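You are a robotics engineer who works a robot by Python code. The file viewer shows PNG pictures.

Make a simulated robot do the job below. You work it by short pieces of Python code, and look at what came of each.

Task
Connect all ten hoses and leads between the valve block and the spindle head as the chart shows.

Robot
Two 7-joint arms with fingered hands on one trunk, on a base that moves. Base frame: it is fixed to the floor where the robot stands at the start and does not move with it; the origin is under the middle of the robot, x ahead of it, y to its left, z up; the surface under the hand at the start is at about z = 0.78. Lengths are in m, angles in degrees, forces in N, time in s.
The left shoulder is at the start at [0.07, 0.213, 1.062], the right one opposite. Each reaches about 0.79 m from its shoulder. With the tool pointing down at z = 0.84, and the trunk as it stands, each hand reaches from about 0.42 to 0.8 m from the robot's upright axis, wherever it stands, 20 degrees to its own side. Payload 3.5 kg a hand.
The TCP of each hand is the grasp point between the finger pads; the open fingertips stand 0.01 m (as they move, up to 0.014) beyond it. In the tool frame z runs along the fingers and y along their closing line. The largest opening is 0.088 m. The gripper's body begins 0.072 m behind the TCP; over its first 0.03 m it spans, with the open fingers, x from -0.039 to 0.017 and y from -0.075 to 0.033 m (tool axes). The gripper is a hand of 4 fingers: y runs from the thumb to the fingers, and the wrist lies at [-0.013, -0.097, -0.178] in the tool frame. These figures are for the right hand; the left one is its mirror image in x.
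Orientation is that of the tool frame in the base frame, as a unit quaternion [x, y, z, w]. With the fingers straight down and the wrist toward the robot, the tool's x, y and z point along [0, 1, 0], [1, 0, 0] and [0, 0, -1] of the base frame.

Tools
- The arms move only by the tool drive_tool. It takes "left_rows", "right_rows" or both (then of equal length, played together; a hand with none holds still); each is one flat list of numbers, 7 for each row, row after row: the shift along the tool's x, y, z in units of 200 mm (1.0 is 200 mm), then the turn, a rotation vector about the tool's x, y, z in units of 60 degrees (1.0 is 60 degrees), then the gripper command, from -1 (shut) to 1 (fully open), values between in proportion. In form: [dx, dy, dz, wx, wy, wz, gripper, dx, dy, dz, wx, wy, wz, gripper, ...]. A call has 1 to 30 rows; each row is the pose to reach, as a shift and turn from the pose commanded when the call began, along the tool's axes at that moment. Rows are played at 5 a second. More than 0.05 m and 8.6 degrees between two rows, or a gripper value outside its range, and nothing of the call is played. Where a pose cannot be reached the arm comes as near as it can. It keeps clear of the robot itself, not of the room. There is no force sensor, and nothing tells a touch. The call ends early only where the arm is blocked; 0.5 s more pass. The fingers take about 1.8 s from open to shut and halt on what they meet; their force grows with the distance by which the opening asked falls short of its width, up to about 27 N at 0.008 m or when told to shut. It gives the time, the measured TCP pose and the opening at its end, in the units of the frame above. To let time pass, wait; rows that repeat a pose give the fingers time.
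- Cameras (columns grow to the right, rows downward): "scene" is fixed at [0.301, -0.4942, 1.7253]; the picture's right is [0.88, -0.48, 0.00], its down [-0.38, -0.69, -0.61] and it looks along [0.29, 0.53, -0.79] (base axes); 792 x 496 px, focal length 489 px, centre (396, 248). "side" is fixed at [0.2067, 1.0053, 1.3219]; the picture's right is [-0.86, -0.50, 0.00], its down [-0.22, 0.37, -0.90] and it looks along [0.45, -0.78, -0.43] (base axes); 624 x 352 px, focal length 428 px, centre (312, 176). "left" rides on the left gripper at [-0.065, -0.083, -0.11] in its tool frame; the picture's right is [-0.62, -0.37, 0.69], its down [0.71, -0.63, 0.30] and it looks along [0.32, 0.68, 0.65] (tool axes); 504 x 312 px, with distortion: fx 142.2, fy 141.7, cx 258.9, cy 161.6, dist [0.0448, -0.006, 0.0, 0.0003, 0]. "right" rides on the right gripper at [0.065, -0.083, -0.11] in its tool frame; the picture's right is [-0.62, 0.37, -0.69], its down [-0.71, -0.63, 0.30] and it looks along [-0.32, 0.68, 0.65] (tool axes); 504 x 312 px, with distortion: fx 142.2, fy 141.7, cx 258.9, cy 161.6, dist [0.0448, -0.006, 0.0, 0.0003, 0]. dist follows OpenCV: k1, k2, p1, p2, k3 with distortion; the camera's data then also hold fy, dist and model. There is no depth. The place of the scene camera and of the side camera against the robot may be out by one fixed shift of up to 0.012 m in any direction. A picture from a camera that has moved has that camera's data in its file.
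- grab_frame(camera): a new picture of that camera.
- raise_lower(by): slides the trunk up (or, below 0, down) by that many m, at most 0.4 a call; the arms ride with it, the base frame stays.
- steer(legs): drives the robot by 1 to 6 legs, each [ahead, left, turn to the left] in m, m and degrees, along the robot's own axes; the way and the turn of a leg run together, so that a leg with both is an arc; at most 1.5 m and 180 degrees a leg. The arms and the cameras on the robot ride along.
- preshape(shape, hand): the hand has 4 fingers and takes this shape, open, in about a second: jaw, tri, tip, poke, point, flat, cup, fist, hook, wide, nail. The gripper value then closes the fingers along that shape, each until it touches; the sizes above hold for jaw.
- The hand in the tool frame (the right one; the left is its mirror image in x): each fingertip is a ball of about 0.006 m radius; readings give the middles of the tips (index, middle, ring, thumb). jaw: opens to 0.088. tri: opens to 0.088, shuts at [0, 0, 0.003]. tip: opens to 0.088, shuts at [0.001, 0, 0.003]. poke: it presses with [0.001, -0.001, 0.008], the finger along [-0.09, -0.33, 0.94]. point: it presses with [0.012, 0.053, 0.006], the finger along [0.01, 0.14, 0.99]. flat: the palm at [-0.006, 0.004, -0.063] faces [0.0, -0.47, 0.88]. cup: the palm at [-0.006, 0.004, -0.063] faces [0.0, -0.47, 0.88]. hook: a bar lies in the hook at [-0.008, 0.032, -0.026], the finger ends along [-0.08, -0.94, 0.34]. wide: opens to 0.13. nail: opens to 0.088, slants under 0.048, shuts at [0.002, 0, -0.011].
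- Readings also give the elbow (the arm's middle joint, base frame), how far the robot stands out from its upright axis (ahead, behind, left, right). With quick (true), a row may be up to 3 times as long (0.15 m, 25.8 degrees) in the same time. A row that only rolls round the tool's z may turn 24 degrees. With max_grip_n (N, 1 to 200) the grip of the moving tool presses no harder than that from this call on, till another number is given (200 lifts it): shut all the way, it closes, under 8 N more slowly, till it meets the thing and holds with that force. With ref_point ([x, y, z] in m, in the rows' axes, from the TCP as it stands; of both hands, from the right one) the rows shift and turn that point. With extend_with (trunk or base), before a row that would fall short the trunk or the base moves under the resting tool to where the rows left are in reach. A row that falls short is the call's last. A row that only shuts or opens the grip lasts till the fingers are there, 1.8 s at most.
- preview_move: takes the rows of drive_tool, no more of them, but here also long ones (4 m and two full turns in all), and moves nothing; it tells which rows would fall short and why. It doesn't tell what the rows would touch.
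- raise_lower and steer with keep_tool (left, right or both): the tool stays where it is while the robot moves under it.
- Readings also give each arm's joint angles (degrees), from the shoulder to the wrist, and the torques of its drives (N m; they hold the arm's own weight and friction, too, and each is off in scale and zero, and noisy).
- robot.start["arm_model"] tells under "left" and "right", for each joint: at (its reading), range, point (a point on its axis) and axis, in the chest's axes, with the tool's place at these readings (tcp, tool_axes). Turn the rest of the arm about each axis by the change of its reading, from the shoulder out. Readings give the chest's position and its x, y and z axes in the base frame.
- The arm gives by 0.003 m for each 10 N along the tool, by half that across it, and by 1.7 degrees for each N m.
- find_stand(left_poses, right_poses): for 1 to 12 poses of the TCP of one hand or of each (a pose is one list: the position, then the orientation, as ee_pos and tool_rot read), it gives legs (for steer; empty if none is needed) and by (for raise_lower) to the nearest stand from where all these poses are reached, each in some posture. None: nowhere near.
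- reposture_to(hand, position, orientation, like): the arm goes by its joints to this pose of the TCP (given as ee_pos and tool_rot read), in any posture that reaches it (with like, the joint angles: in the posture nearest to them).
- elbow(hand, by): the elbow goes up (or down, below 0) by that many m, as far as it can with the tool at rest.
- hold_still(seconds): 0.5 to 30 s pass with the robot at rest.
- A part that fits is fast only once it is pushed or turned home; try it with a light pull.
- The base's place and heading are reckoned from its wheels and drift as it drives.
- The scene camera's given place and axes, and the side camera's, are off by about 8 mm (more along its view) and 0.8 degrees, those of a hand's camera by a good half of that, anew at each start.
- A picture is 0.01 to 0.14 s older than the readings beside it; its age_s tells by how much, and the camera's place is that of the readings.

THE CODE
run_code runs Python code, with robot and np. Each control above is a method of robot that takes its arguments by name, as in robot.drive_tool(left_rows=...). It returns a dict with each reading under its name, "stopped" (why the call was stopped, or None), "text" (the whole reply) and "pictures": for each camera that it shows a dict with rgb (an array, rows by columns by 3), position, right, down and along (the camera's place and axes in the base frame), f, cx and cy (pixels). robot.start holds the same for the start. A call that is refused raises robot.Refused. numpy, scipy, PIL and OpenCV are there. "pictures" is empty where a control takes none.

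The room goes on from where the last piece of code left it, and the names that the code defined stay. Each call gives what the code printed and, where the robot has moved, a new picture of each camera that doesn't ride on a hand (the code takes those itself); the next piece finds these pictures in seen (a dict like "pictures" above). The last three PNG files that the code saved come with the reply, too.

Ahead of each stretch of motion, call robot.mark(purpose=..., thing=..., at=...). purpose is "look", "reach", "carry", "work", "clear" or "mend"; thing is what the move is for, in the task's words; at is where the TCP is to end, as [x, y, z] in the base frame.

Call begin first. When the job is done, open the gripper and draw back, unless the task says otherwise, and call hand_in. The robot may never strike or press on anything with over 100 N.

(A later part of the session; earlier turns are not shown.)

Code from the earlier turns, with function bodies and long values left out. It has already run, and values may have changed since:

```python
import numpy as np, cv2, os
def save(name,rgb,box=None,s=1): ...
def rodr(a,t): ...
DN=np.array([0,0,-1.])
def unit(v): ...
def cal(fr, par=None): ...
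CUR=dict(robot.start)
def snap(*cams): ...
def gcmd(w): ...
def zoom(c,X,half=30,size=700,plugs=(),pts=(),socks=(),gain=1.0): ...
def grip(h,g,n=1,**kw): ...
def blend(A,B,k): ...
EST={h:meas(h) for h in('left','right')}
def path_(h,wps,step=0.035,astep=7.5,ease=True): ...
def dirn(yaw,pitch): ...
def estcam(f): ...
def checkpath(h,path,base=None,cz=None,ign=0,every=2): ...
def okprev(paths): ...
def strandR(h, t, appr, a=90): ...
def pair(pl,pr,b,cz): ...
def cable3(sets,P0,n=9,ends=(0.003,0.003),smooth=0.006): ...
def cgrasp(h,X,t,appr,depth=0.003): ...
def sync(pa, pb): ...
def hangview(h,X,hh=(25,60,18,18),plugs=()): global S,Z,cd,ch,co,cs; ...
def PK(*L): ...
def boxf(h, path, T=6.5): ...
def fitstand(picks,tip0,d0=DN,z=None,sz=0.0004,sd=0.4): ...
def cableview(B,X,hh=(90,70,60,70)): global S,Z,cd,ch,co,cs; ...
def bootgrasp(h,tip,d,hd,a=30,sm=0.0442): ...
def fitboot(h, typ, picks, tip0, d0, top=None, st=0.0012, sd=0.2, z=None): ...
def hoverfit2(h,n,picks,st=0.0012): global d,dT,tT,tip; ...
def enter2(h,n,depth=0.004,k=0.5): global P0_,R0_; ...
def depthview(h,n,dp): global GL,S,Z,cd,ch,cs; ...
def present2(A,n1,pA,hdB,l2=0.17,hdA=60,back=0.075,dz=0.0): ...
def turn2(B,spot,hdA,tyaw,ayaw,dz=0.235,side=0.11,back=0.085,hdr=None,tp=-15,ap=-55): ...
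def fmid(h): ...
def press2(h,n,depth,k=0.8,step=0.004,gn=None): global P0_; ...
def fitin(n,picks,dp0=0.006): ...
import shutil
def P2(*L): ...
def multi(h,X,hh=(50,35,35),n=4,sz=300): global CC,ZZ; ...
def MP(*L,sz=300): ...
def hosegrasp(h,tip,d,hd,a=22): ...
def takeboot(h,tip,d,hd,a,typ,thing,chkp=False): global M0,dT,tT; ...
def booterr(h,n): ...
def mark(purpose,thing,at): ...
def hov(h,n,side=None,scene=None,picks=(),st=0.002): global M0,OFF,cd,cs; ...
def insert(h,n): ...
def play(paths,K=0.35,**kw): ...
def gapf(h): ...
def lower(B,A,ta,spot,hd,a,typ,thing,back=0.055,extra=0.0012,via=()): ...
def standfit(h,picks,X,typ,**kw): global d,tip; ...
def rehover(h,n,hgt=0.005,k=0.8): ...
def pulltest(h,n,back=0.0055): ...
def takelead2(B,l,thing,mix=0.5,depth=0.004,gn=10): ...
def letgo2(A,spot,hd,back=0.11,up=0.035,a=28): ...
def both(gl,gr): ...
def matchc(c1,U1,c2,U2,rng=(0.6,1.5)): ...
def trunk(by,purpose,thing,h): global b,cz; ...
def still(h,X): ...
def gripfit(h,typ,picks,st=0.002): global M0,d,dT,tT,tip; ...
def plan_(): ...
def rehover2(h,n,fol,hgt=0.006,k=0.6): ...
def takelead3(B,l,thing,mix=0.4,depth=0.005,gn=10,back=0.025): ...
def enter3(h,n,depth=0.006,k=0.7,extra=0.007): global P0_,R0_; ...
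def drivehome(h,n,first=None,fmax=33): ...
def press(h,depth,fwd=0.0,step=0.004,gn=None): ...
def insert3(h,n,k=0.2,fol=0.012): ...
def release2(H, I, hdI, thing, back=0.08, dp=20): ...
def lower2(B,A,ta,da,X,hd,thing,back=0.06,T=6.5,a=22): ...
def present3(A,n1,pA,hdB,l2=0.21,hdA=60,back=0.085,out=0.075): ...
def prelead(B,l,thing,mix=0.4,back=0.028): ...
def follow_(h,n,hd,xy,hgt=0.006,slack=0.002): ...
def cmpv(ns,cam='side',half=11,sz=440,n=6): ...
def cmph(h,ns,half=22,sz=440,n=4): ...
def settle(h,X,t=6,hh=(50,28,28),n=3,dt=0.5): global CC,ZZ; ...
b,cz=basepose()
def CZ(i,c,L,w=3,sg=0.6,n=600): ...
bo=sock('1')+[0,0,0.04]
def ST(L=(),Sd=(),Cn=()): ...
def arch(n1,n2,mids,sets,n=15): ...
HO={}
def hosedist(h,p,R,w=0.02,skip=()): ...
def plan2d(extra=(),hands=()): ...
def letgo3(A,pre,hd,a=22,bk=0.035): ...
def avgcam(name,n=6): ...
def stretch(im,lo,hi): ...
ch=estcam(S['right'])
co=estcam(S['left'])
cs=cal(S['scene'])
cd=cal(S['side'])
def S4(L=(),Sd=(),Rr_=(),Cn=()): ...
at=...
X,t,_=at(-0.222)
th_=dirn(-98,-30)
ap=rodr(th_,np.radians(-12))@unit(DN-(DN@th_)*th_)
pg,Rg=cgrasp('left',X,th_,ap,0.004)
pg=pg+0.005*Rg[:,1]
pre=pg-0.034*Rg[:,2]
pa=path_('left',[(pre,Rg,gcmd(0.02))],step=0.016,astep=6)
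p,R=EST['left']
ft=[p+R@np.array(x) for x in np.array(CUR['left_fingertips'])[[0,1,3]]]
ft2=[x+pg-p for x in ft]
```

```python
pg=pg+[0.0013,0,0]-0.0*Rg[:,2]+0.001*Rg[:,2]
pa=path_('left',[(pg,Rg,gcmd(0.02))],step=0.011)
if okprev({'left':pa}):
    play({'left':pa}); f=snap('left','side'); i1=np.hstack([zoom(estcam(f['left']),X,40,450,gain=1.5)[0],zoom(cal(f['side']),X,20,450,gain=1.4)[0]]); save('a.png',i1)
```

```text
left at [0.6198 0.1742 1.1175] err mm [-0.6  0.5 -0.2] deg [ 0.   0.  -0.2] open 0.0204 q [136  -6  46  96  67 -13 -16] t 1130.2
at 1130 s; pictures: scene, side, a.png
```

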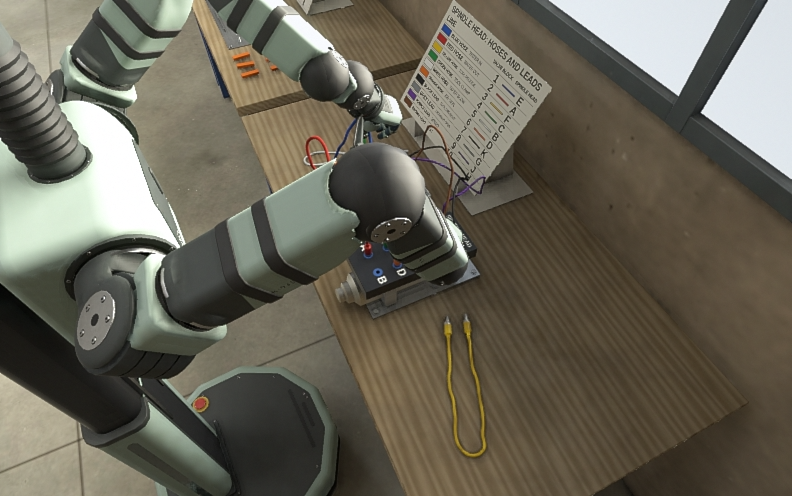

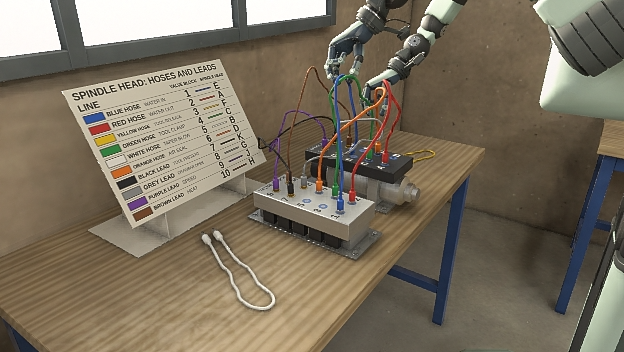

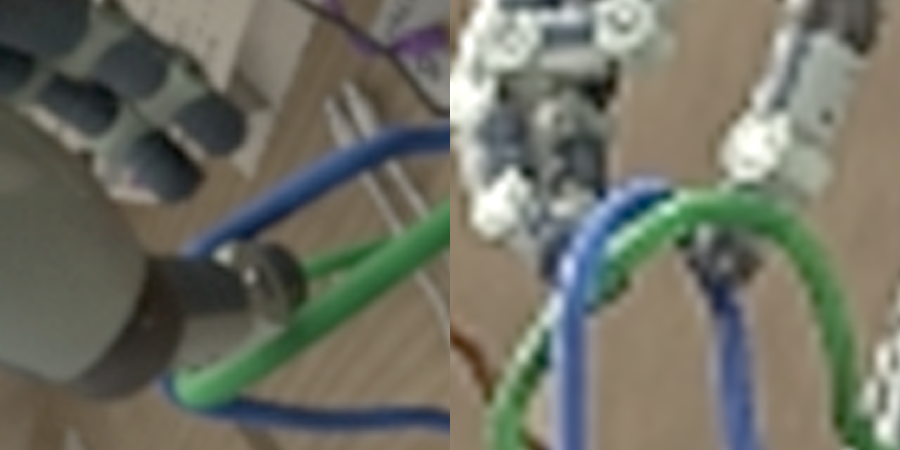

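```python
grip('left',-1,n=1,max_grip_n=10); print(gapf('left'),CUR['left_fingertips'])
f=snap('left','side'); save('a.png',np.hstack([zoom(estcam(f['left']),X,40,450,gain=1.5)[0],zoom(cal(f['side']),X,20,450,gain=1.4)[0]]))
```

```text
left open 0.0 tips [[-0.0088, 0.0028, 0.0039], [-0.0013, -0.0106, 0.0043]] t 1131.5
13.4 [[-0.0088, 0.0028, 0.0039], [0.0067, 0.0028, 0.005], [0.0204, -0.0053, -0.0459], [-0.0013, -0.0106, 0.0043]]
at 1132 s; pictures: scene, side, a.png
```

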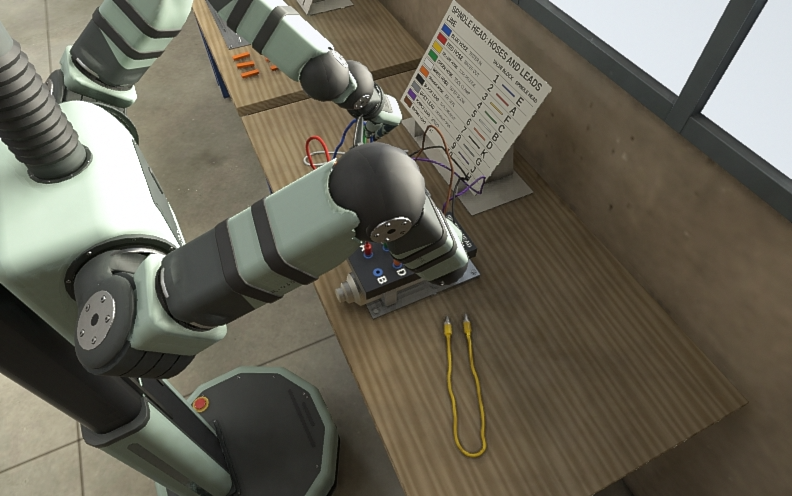

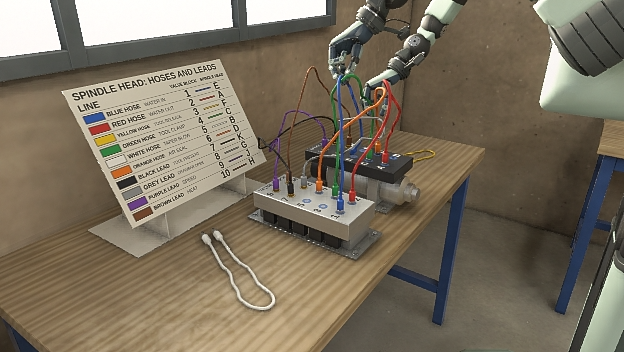

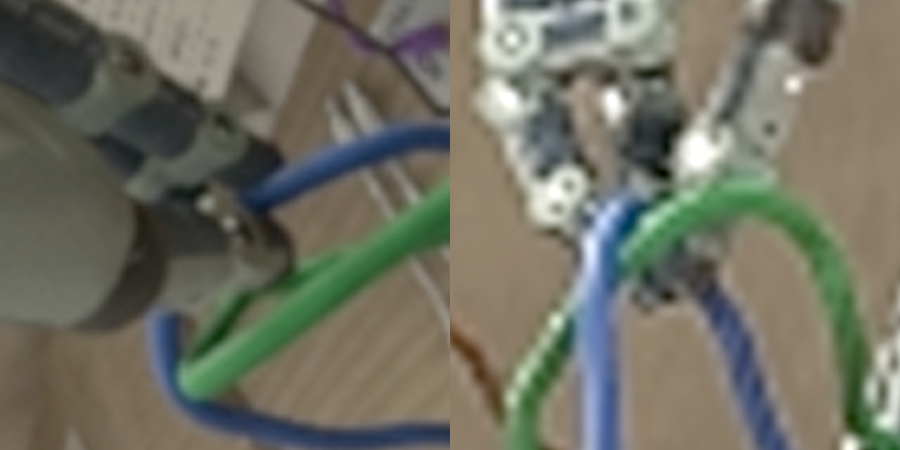

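```python
th2=dirn(-102,-20); ap=unit(DN-(DN@th2)*th2); RH=strandR('left',th2,ap); pH=np.array([0.655,0.172,1.134]); print(np.linalg.norm(pH-bo))
p,R=EST['left']; pa=boxf('left',path_('left',[(p+[0.012,-0.001,0.012],blend((p,R),(p,RH),0.5)[1],None),(pH,RH,None)],step=0.009,astep=4))
print(pair((pH,RH),EST['right'],b,cz)[0],pair((pH,RH),bootgrasp('right',np.array([0.635,0.055,0.91]),unit(np.array([0,-0.25,-1])),114,23,0.0492),b,cz)[0])
if okprev({'left':pa}):
    mark('carry','blue hose',pH); play({'left':pa}); X=np.array([0.63,0.07,0.93]); multi('right',X,hh=(35,25,25))
```

```text
0.27451436860534084
L m27 e0.000 R m39 e0.000 gap 0.131 cam/cam L m27 e0.000 R m31 e0.000 gap 0.054 cam/j5
left at [0.6546 0.174  1.1329] err mm [-0.4  2.  -1.1] deg [0.1 0.2 0. ] open 0.0 q [139   7  47 104  55   1 -18] t 1134.9
at 1135 s; pictures: scene, side, a.png
```

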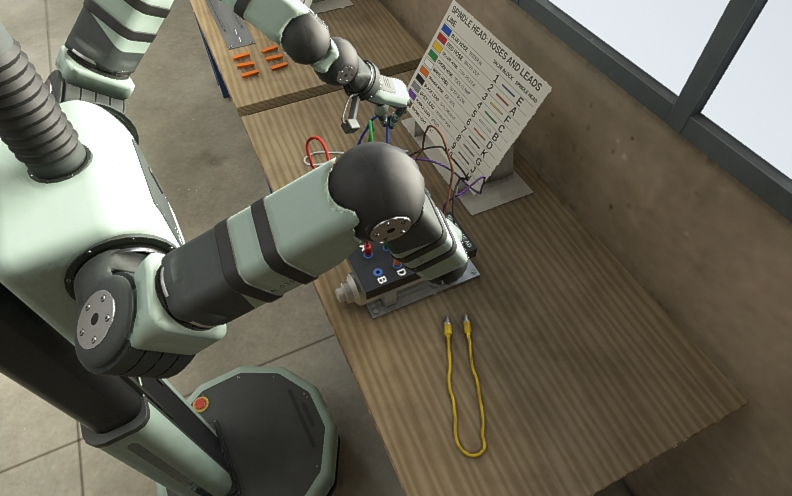

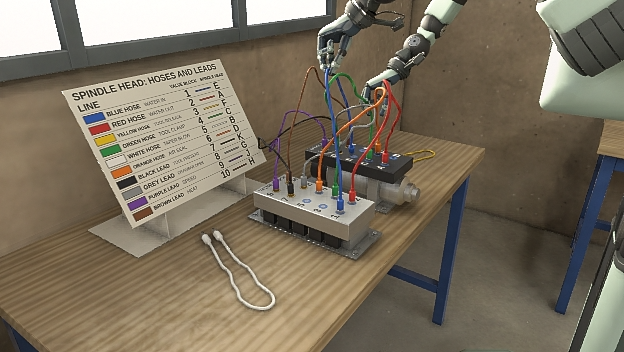

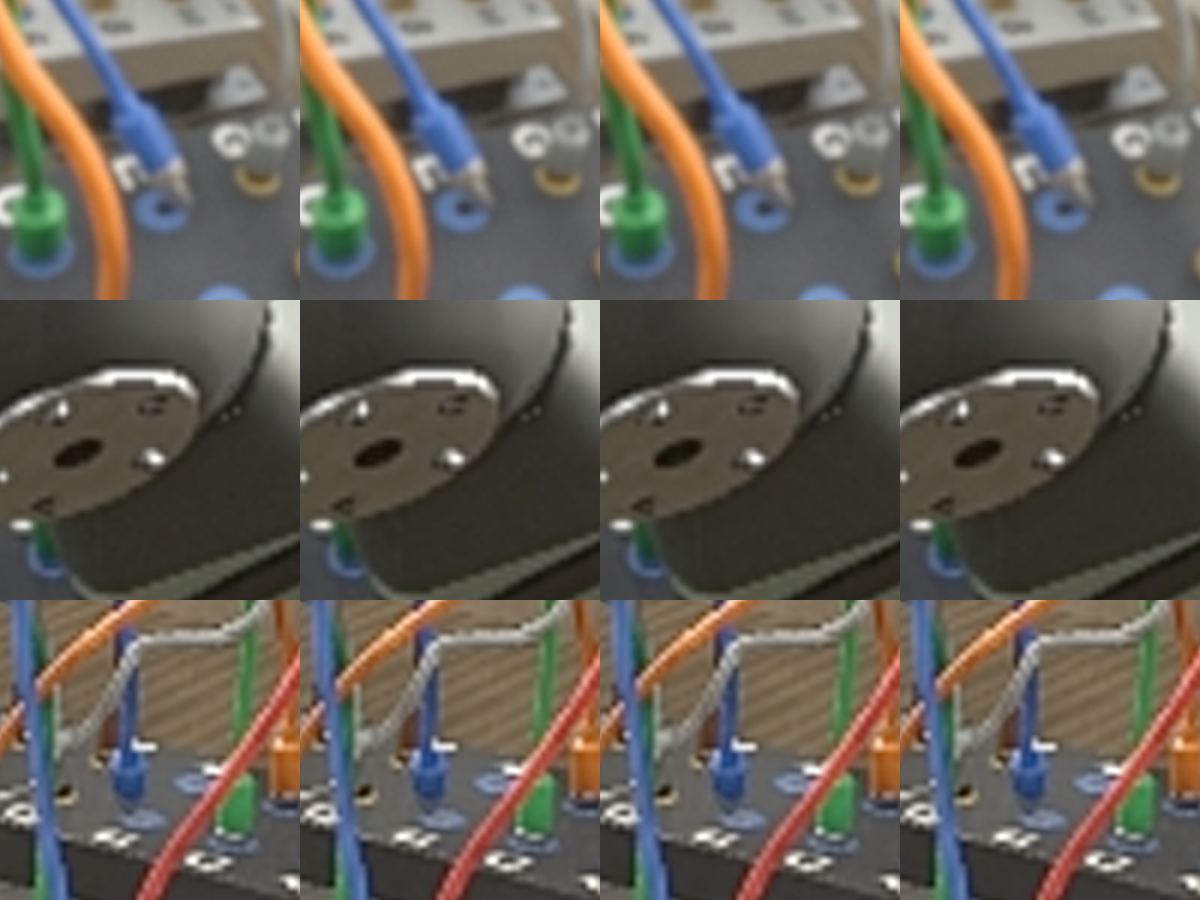

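```python
X=np.array([0.635,0.075,0.92]); hangview('right',X,hh=(25,40,22,18))
Z3=[zoom(co,[0.64,0.13,1.06],120,900,gain=1.5),zoom(cd,[0.62,0.15,1.03],70,900,gain=1.3)]; save('b.png',np.hstack([z[0] for z in Z3])); print(CUR['left_fingertips'])
```

```text
loc right ['B', 'F'] shift mm [-0.5  1.2  0.4] deg [ 0.04  0.02 -0.  ] rms px 0.05
[[-0.0097, 0.0018, 0.0042], [0.0057, 0.0023, 0.0029], [0.0212, -0.0036, -0.0555], [-0.0013, -0.0067, 0.0043]]
at 1135 s; pictures: a.png, b.png
```

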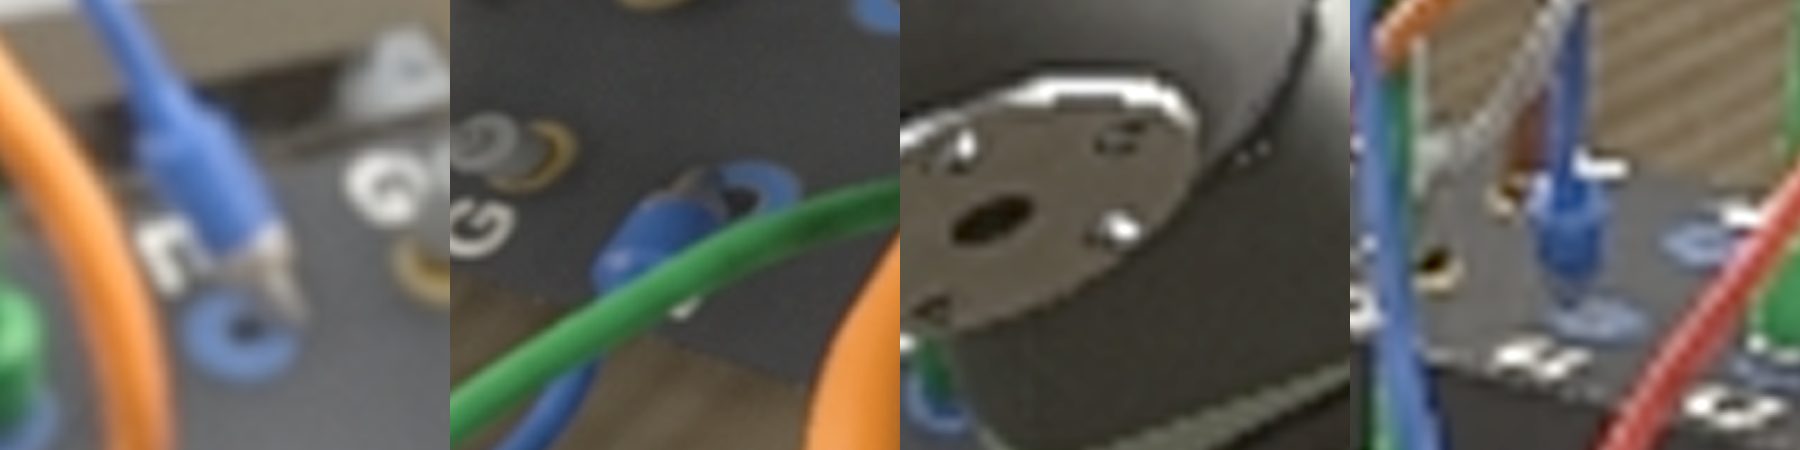

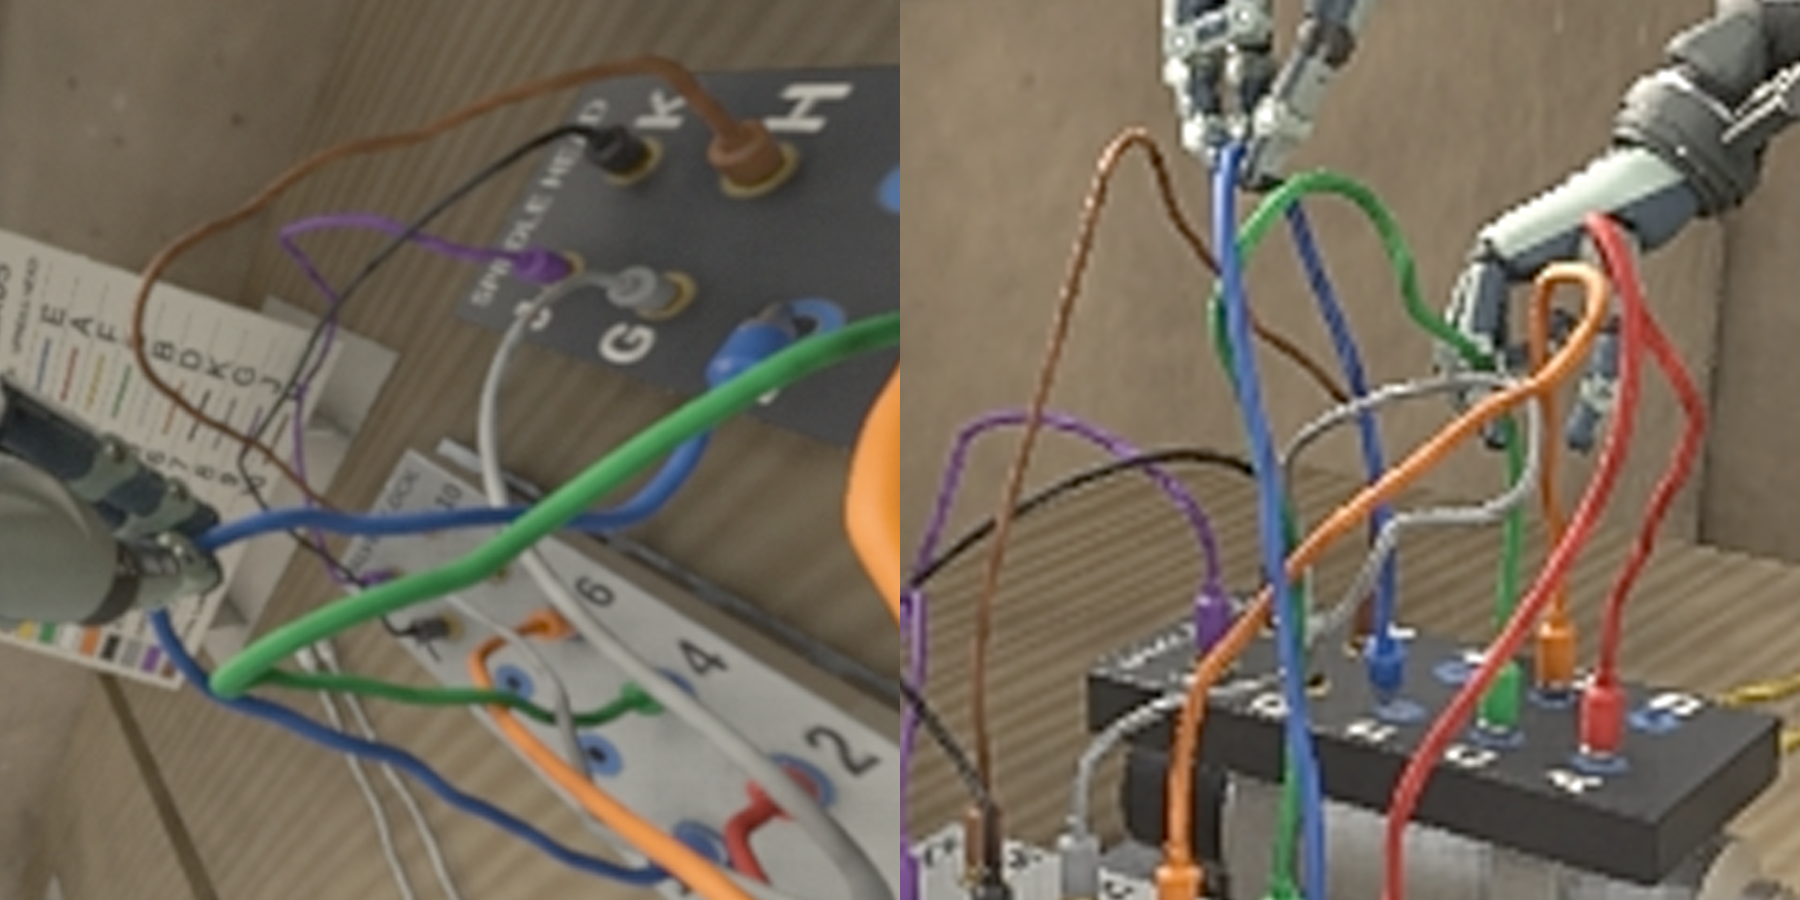

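```python
picks=PK((0,0.0,290,310,0.7),(0,0.022,243,238,0.7),(0,0.043,178,140,0.7),(0,None,115,30,0.7),(1,0.043,640,262,1.2),(1,0.0,712,182,1.2),(3,0.043,1570,212,0.6),(3,0.022,1570,258,0.8))
tip,d=fitstand(picks,np.array([0.644,0.066,0.898]),d0=unit(np.array([0.2,-0.5,-0.8])),z=0.898,sz=0.0015)
pL,RL=EST['left']; pin=pL+RL@fmid('left')
def S3(L,Sd): return [(co,np.array([Z3[0][1](p) for p in L]),1.0),(cd,np.array([Z3[1][1]((x-900,y)) for x,y in Sd]),0.6)]
C1,sl1,at1=cable3(S3([(225,535),(300,518),(380,525),(460,520),(600,520),(650,505),(690,460),(703,430)],[(1297,215),(1322,290),(1350,365),(1375,450),(1383,560),(1385,620)]),[pin,[0.64,0.14,1.05],[0.635,0.12,0.97],tip-0.053*d],n=9,ends=(0.002,0.002),smooth=0.008)
C2,sl2,at2=cable3(S3([(160,625),(190,670),(260,712),(340,745),(410,765),(480,812),(560,855),(630,875)],[(1232,150),(1222,200),(1230,270),(1245,370),(1268,470),(1282,590),(1295,700),(1312,800),(1315,880)]),[bo,[0.58,0.27,0.98],[0.63,0.22,1.1],pin],n=9,ends=(0.002,0.002),smooth=0.008)
print(sl1[-1],np.linalg.norm(C1[0]-C1[-1]),sl2[-1],np.linalg.norm(C2[0]-C2[-1])); print(C1[::40].round(3)); print(C2[::40].round(3))
```

```text
res [-0.3  0.3  2.7 -0.8 -0.3  0.4  0.1 -0.   0.4  2.  -1.5  0.3 -0.1 -1.5 -0.1 -0.8] sd mm [0.8 0.9 1. ] deg [2.  1.2] tip [0.6425 0.0628 0.8976] d [ 0.245 -0.588 -0.771] lean 40
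cable res [-0.1  0.5 -0.4  0.2  0.  -0.2 -0.3  0.4  0.4 -0.2 -0.   0.1 -0.3  0.2]
cable res [ 0.2 -0.  -0.   0.2 -0.5  0.2  0.1  0.   1.5 -0.1 -0.   0.1 -0.2 -0.1  0.4 -0.5  0.2]
0.22179070906047388 0.20769820803098285 0.2913917956914133 0.2735329591237739
[[0.652 0.172 1.13 ]
 [0.641 0.155 1.109]
 [0.632 0.15  1.081]
 [0.623 0.144 1.053]
 [0.615 0.14  1.025]
 [0.614 0.134 0.996]
 [0.618 0.122 0.97 ]
 [0.626 0.103 0.949]]
[[0.562 0.282 0.901]
 [0.57  0.273 0.94 ]
 [0.582 0.262 0.978]
 [0.597 0.248 1.013]
 [0.611 0.232 1.046]
 [0.625 0.225 1.081]
 [0.638 0.213 1.114]
 [0.651 0.191 1.135]]
at 1135 s; pictures: none, as the robot has not moved
```

```python
th2=dirn(-98,12); ap=unit(DN-(DN@th2)*th2); RH=strandR('left',th2,ap); pH=np.array([0.657,0.165,1.137]); print(np.linalg.norm(pH-bo))
pa=boxf('left',path_('left',[(pH,RH,None)],step=0.009,astep=6),T=4)
print(pair((pH,RH),EST['right'],b,cz)[0],hosedist('left',pH,RH,0.005,skip=('blue',))[:2])
if okprev({'left':pa}):
    mark('carry','blue hose',pH); play({'left':pa}); X=np.array([0.635,0.06,0.925]); hangview('right',X,hh=(25,40,22,18))
    Z3=[zoom(co,[0.64,0.13,1.06],120,900,gain=1.5),zoom(cd,[0.62,0.15,1.03],70,900,gain=1.3)]; save('b.png',np.hstack([z[0] for z in Z3])); print(CUR['left_fingertips'])
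```

```text
0.28060377108349416
L m38 e0.000 R m39 e0.000 gap 0.188 idx/idx2 [(0.029, 'green', 'th1'), (0.072, 'brown', 'idx1')]
left at [0.6577 0.1645 1.1354] err mm [ 0.7 -0.5 -1.6] deg [-0.2  0.3 -0.3] open 0.0 q [134  29  49 106  39  -2 -16] t 1137.8
loc right ['B', 'F'] shift mm [-0.7  1.6  0.4] deg [ 0.04  0.02 -0.  ] rms px 0.06
[[-0.0097, 0.0018, 0.0042], [0.0057, 0.0023, 0.0029], [0.0212, -0.0036, -0.0555], [-0.0011, -0.0064, 0.0027]]
at 1138 s; pictures: scene, side, a.png, b.png
```

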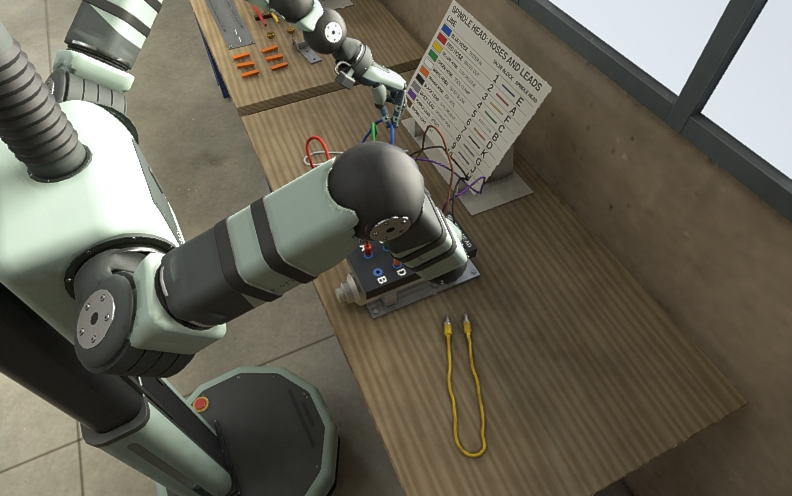

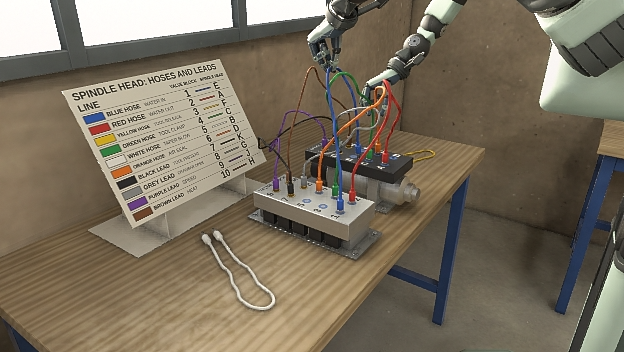

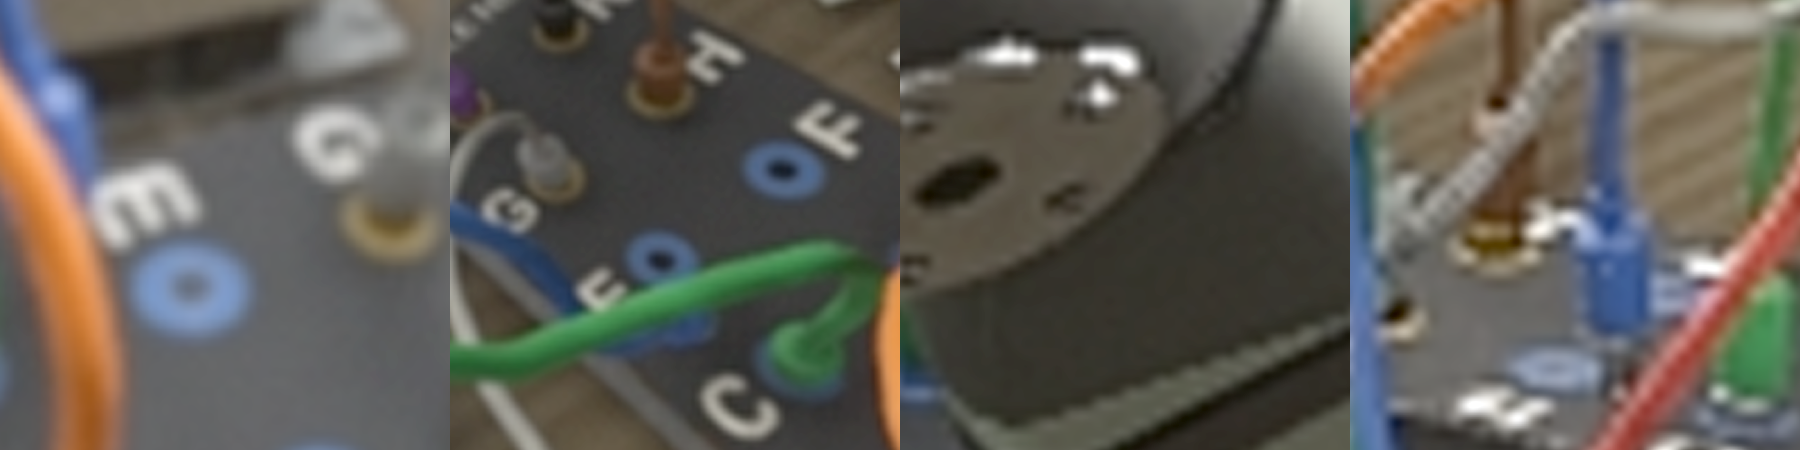

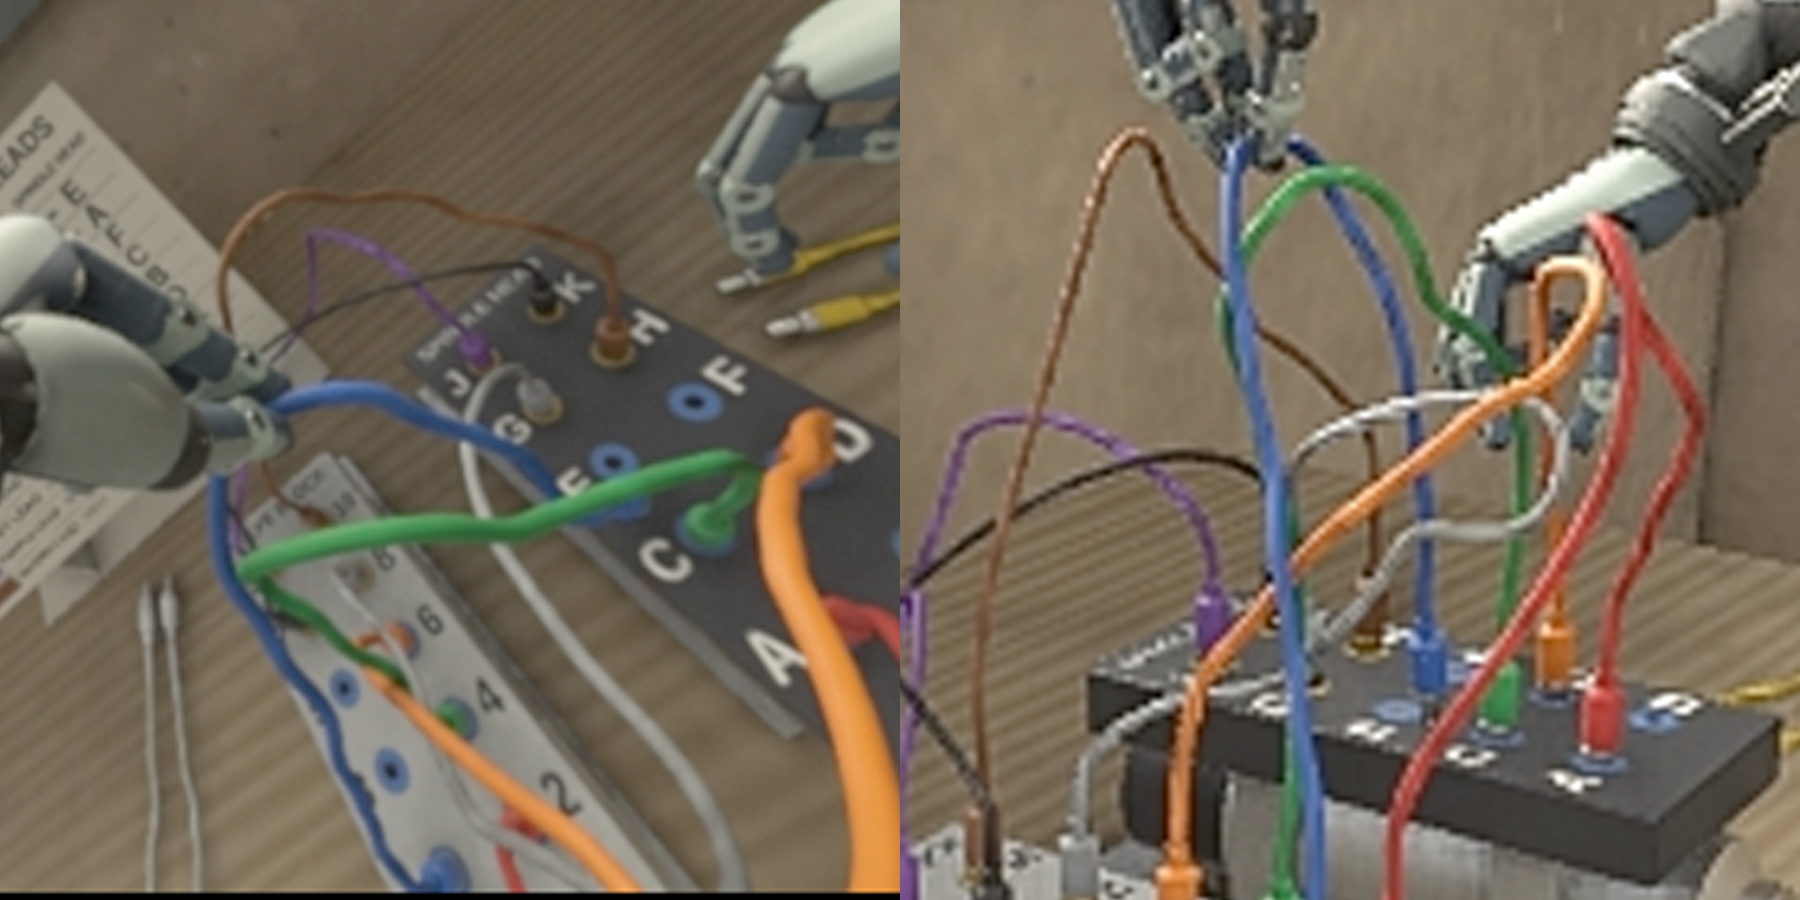

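```python
picks=PK((0,0.043,48,100,0.8),(0,None,20,20,0.8),(1,0.022,685,320,1.2),(1,0.043,640,325,2.0),(3,0.043,1612,232,0.5),(3,0.022,1619,325,0.5),(3,None,1622,380,0.6))
tip,d=fitstand(picks,np.array([0.615,0.07,0.9]))
save('a.png',np.hstack([zoom(c,X,k,450,gain=1.4,plugs=[(tip,d,'hose')])[0] for c,k in zip((ch,co,cs,cd),(25,40,22,18))]))
```

```text
res [ 0.  -1.4  0.1 -0.8  0.6  0.1  2.9 -0.6 -1.2  0.6 -0.8 -0.7  0.2] sd mm [1.6 2.7 0.9] deg [3.  3.9] tip [0.6155 0.0759 0.8957] d [-0.017 -0.283 -0.959] lean 16
at 1138 s; pictures: a.png
```

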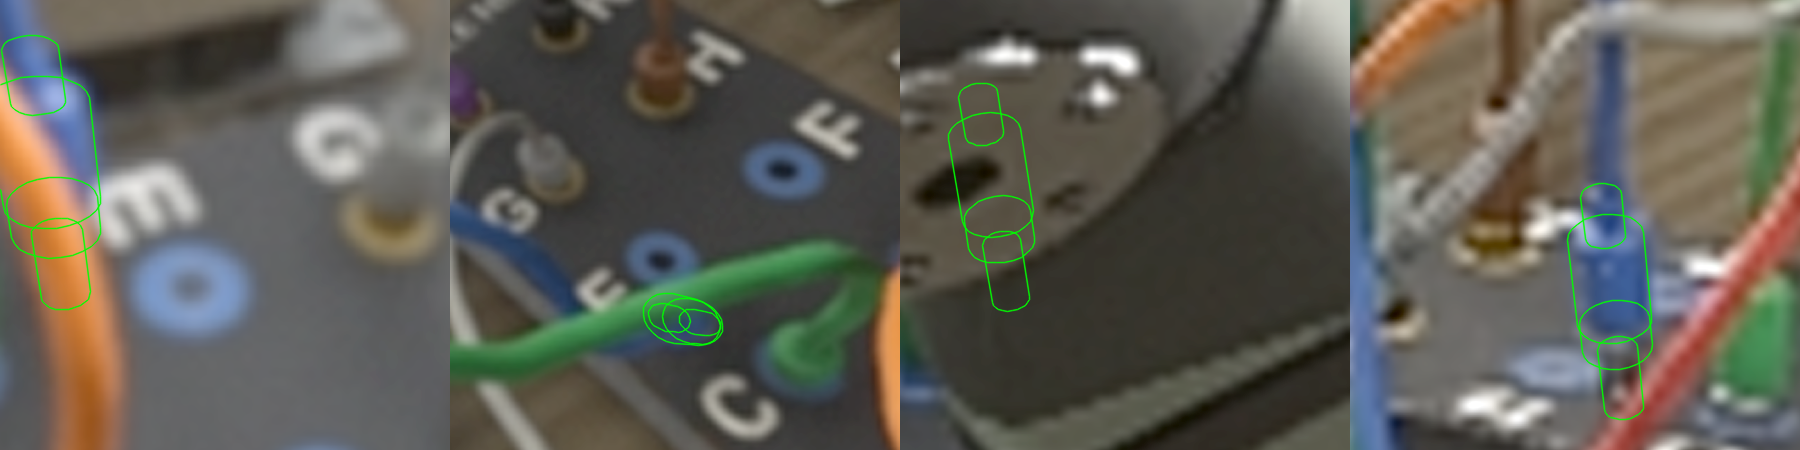

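```python
th2=dirn(-88,30); ap=unit(DN-(DN@th2)*th2); RH=strandR('left',th2,ap); pH=np.array([0.661,0.163,1.138]); print(np.linalg.norm(pH-bo))
pa=boxf('left',path_('left',[(pH,RH,None)],step=0.009,astep=6),T=5)
print(pair((pH,RH),EST['right'],b,cz)[0],hosedist('left',pH,RH,0.005,skip=('blue',))[:2])
if okprev({'left':pa}):
    mark('carry','blue hose',pH); play({'left':pa}); X=np.array([0.635,0.06,0.925]); multi('right',X,hh=(30,20,20)); shutil.copy('a.png','b.png'); hangview('right',X,hh=(25,30,22,18))
```

```text
0.2836572461308516
L m34 e0.000 R m39 e0.000 gap 0.192 idx/idx2 [(0.032, 'green', 'th1'), (0.073, 'brown', 'idx1')]
left at [0.6608 0.163  1.1378] err mm [-0.2  0.  -0.2] deg [ 0.1 -0.   0.1] open 0.0 q [129  39  52 111  33   6  -6] t 1140.0
loc right ['B', 'F'] shift mm [-0.6  1.7  0.4] deg [ 0.04  0.02 -0.  ] rms px 0.06
at 1144 s; pictures: scene, side, b.png, a.png
```

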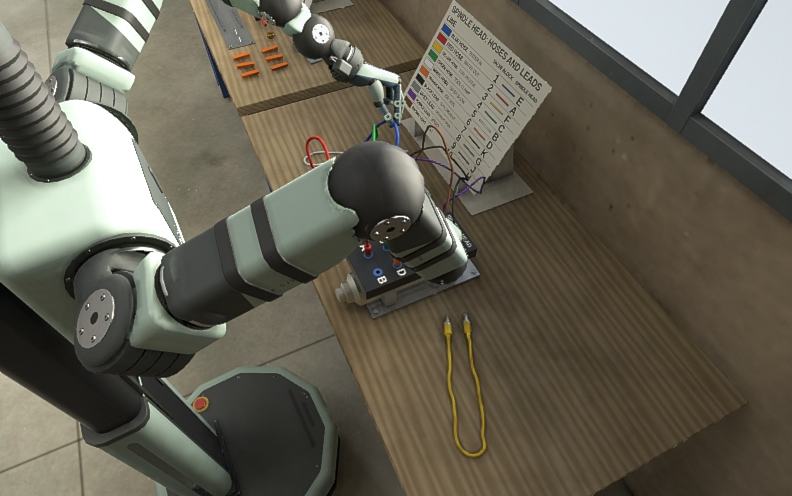

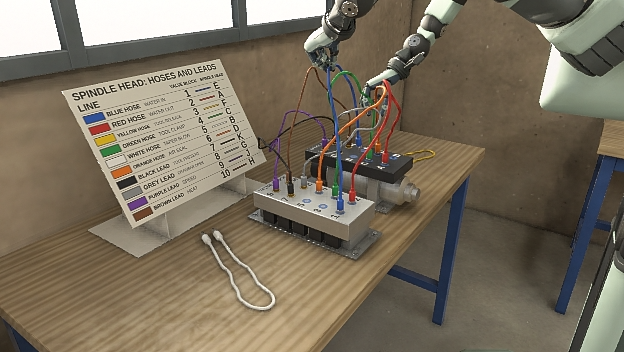

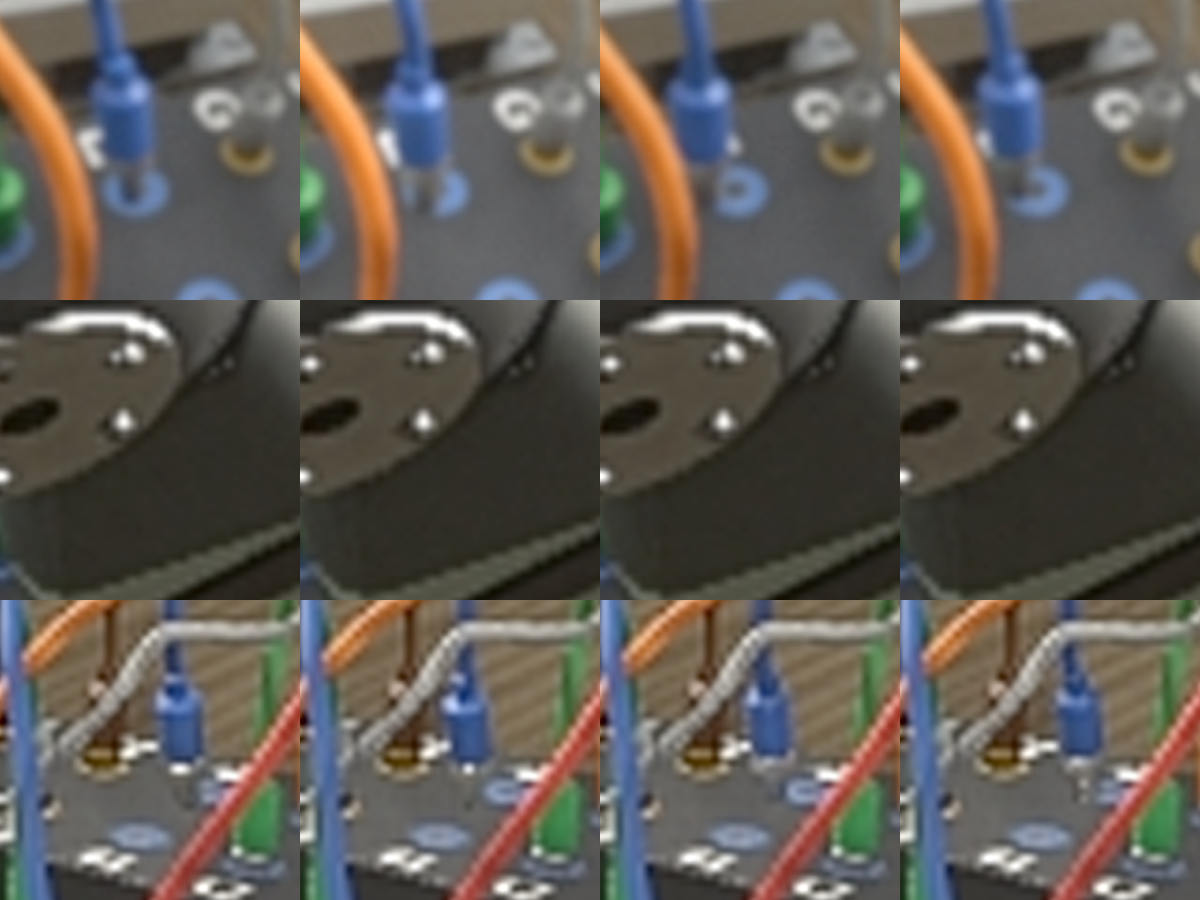

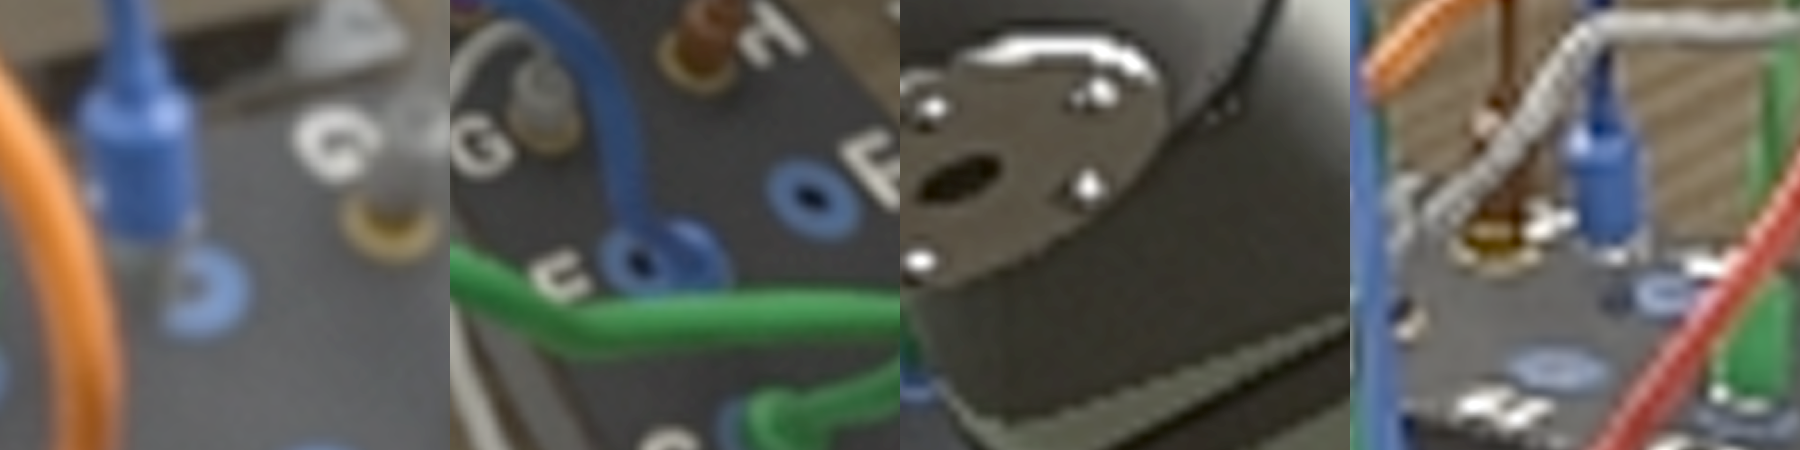

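```python
picks=PK((0,0.043,134,108,0.6),(0,0.022,146,205,0.7),(0,None,150,290,0.8),(1,0.043,680,256,1.2),(3,0.043,1602,142,0.5),(3,0.022,1611,238,0.5),(3,0.0,1620,312,0.8))
tip,d=fitstand(picks,np.array([0.625,0.06,0.91]))
sh=np.array([0.008,0.002,-0.001]); pL,RL=EST['left']; print(np.linalg.norm(pL+sh-bo))
pg,Rg=bootgrasp('right',tip+sh,d,114,23,0.0492); pre=pg+[-0.003,-0.04,0.016]
P={'left':boxf('left',path_('left',[(pL+sh,RL,None)],step=0.003)),'right':path_('right',[(pre,Rg,gcmd(0.024))],step=0.012,astep=4)}
P['left'],P['right']=sync(P['left'],P['right']); print([hosedist('right',*x[:2],0.024,skip=('blue',))[0] for x in P['right'][::2]],hosedist('right',pg,Rg,0.02,skip=('blue',))[:3])
if checkpath('right',P['right'])>0.005 and okprev(P):
    mark('reach','blue hose plug',pre); play(P); X=tip+sh+[0,0.003,0.025]; multi('right',X,hh=(30,20,20))
```

```text
res [ 0.   0.7 -0.6 -0.1  0.  -0.2  0.1  0.7  0.7  0.7  0.3 -0.7 -0.1  1. ] sd mm [1.  1.6 0.8] deg [1.8 3. ] tip [0.6235 0.0619 0.9077] d [-0.008 -0.244 -0.97 ] lean 14
0.2847876867180284
[(0.029, 'brown', 'idx1'), (0.022, 'brown', 'idx1'), (0.019, 'brown', 'idx2'), (0.014, 'brown', 'ringA'), (0.01, 'brown', 'ringA'), (0.005, 'orange', 'th1')] [(-0.005, 'grey', 'idx3'), (0.003, 'orange', 'strut'), (0.006, 'green', 'th2')]
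right rows 11 min margin 29 ikerr 0.000 closest 0.016 ('th', 'D', 8)
left at [0.6683 0.1647 1.1382] err mm [-0.6 -0.3  1.3] deg [ 0.1 -0.   0.1] open 0.0 q [129  39  52 109  32   5  -6] t 1147.3
right at [0.6282 0.0371 0.9748] err mm [-1.2  0.8 -1.3] deg [0.2 0.1 0. ] open 0.0233 q [126  -6  11 101 -10   4  -8] t 1147.3
at 1148 s; pictures: scene, side, a.png
```

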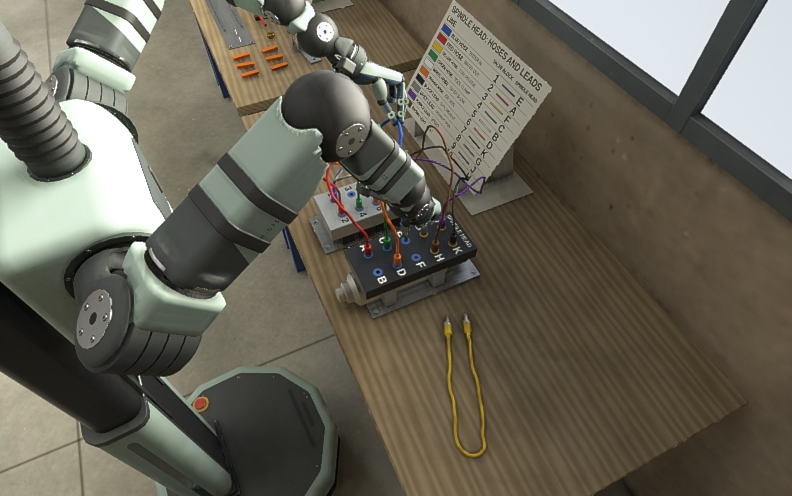

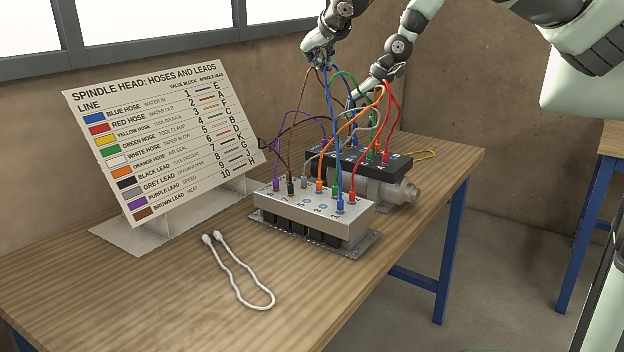

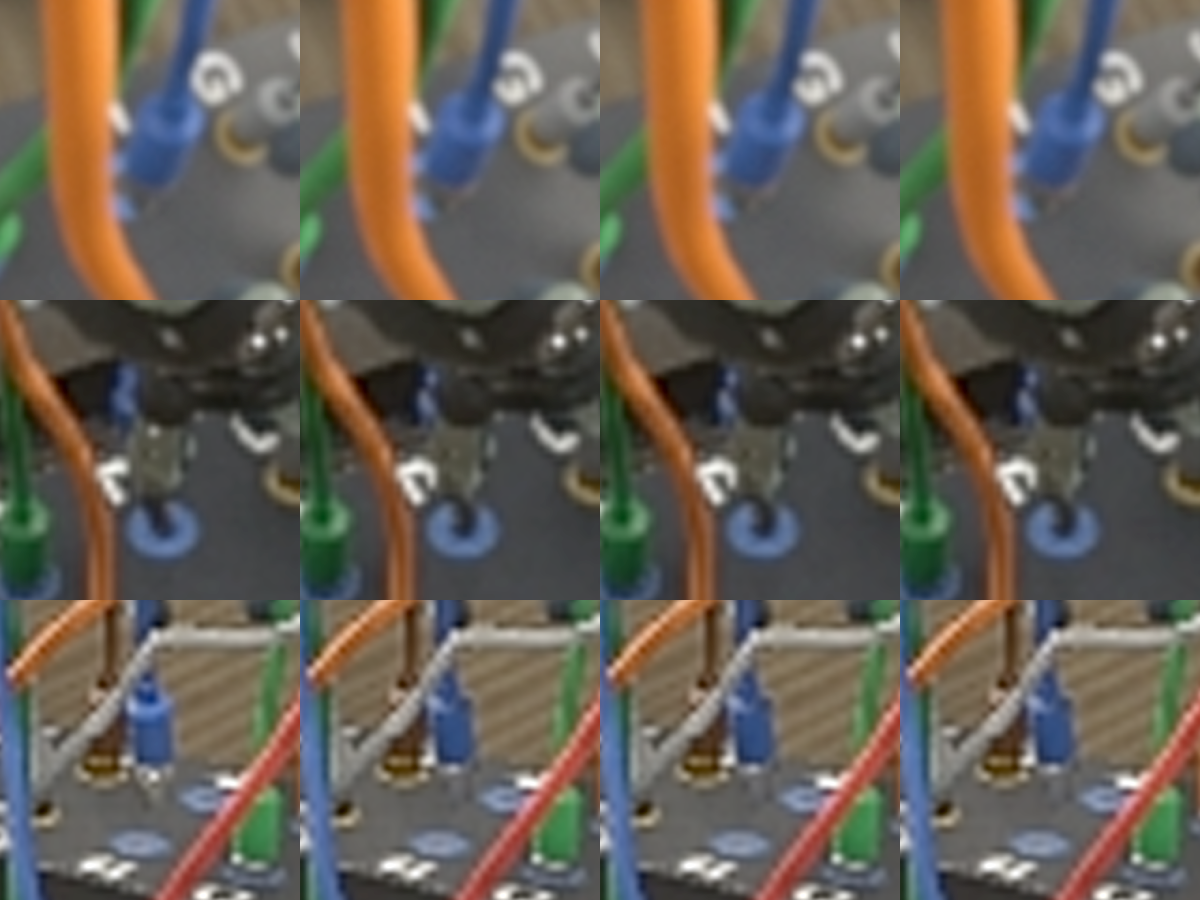

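```python
X=np.array([0.633,0.068,0.932]); hangview('right',X,hh=(20,25,16,16))
```

```text
loc right ['3', '5', 'B'] shift mm [-0.3  0.5 -0.1] deg [ 0.01  0.01 -0.1 ] rms px 0.09
at 1148 s; pictures: a.png
```

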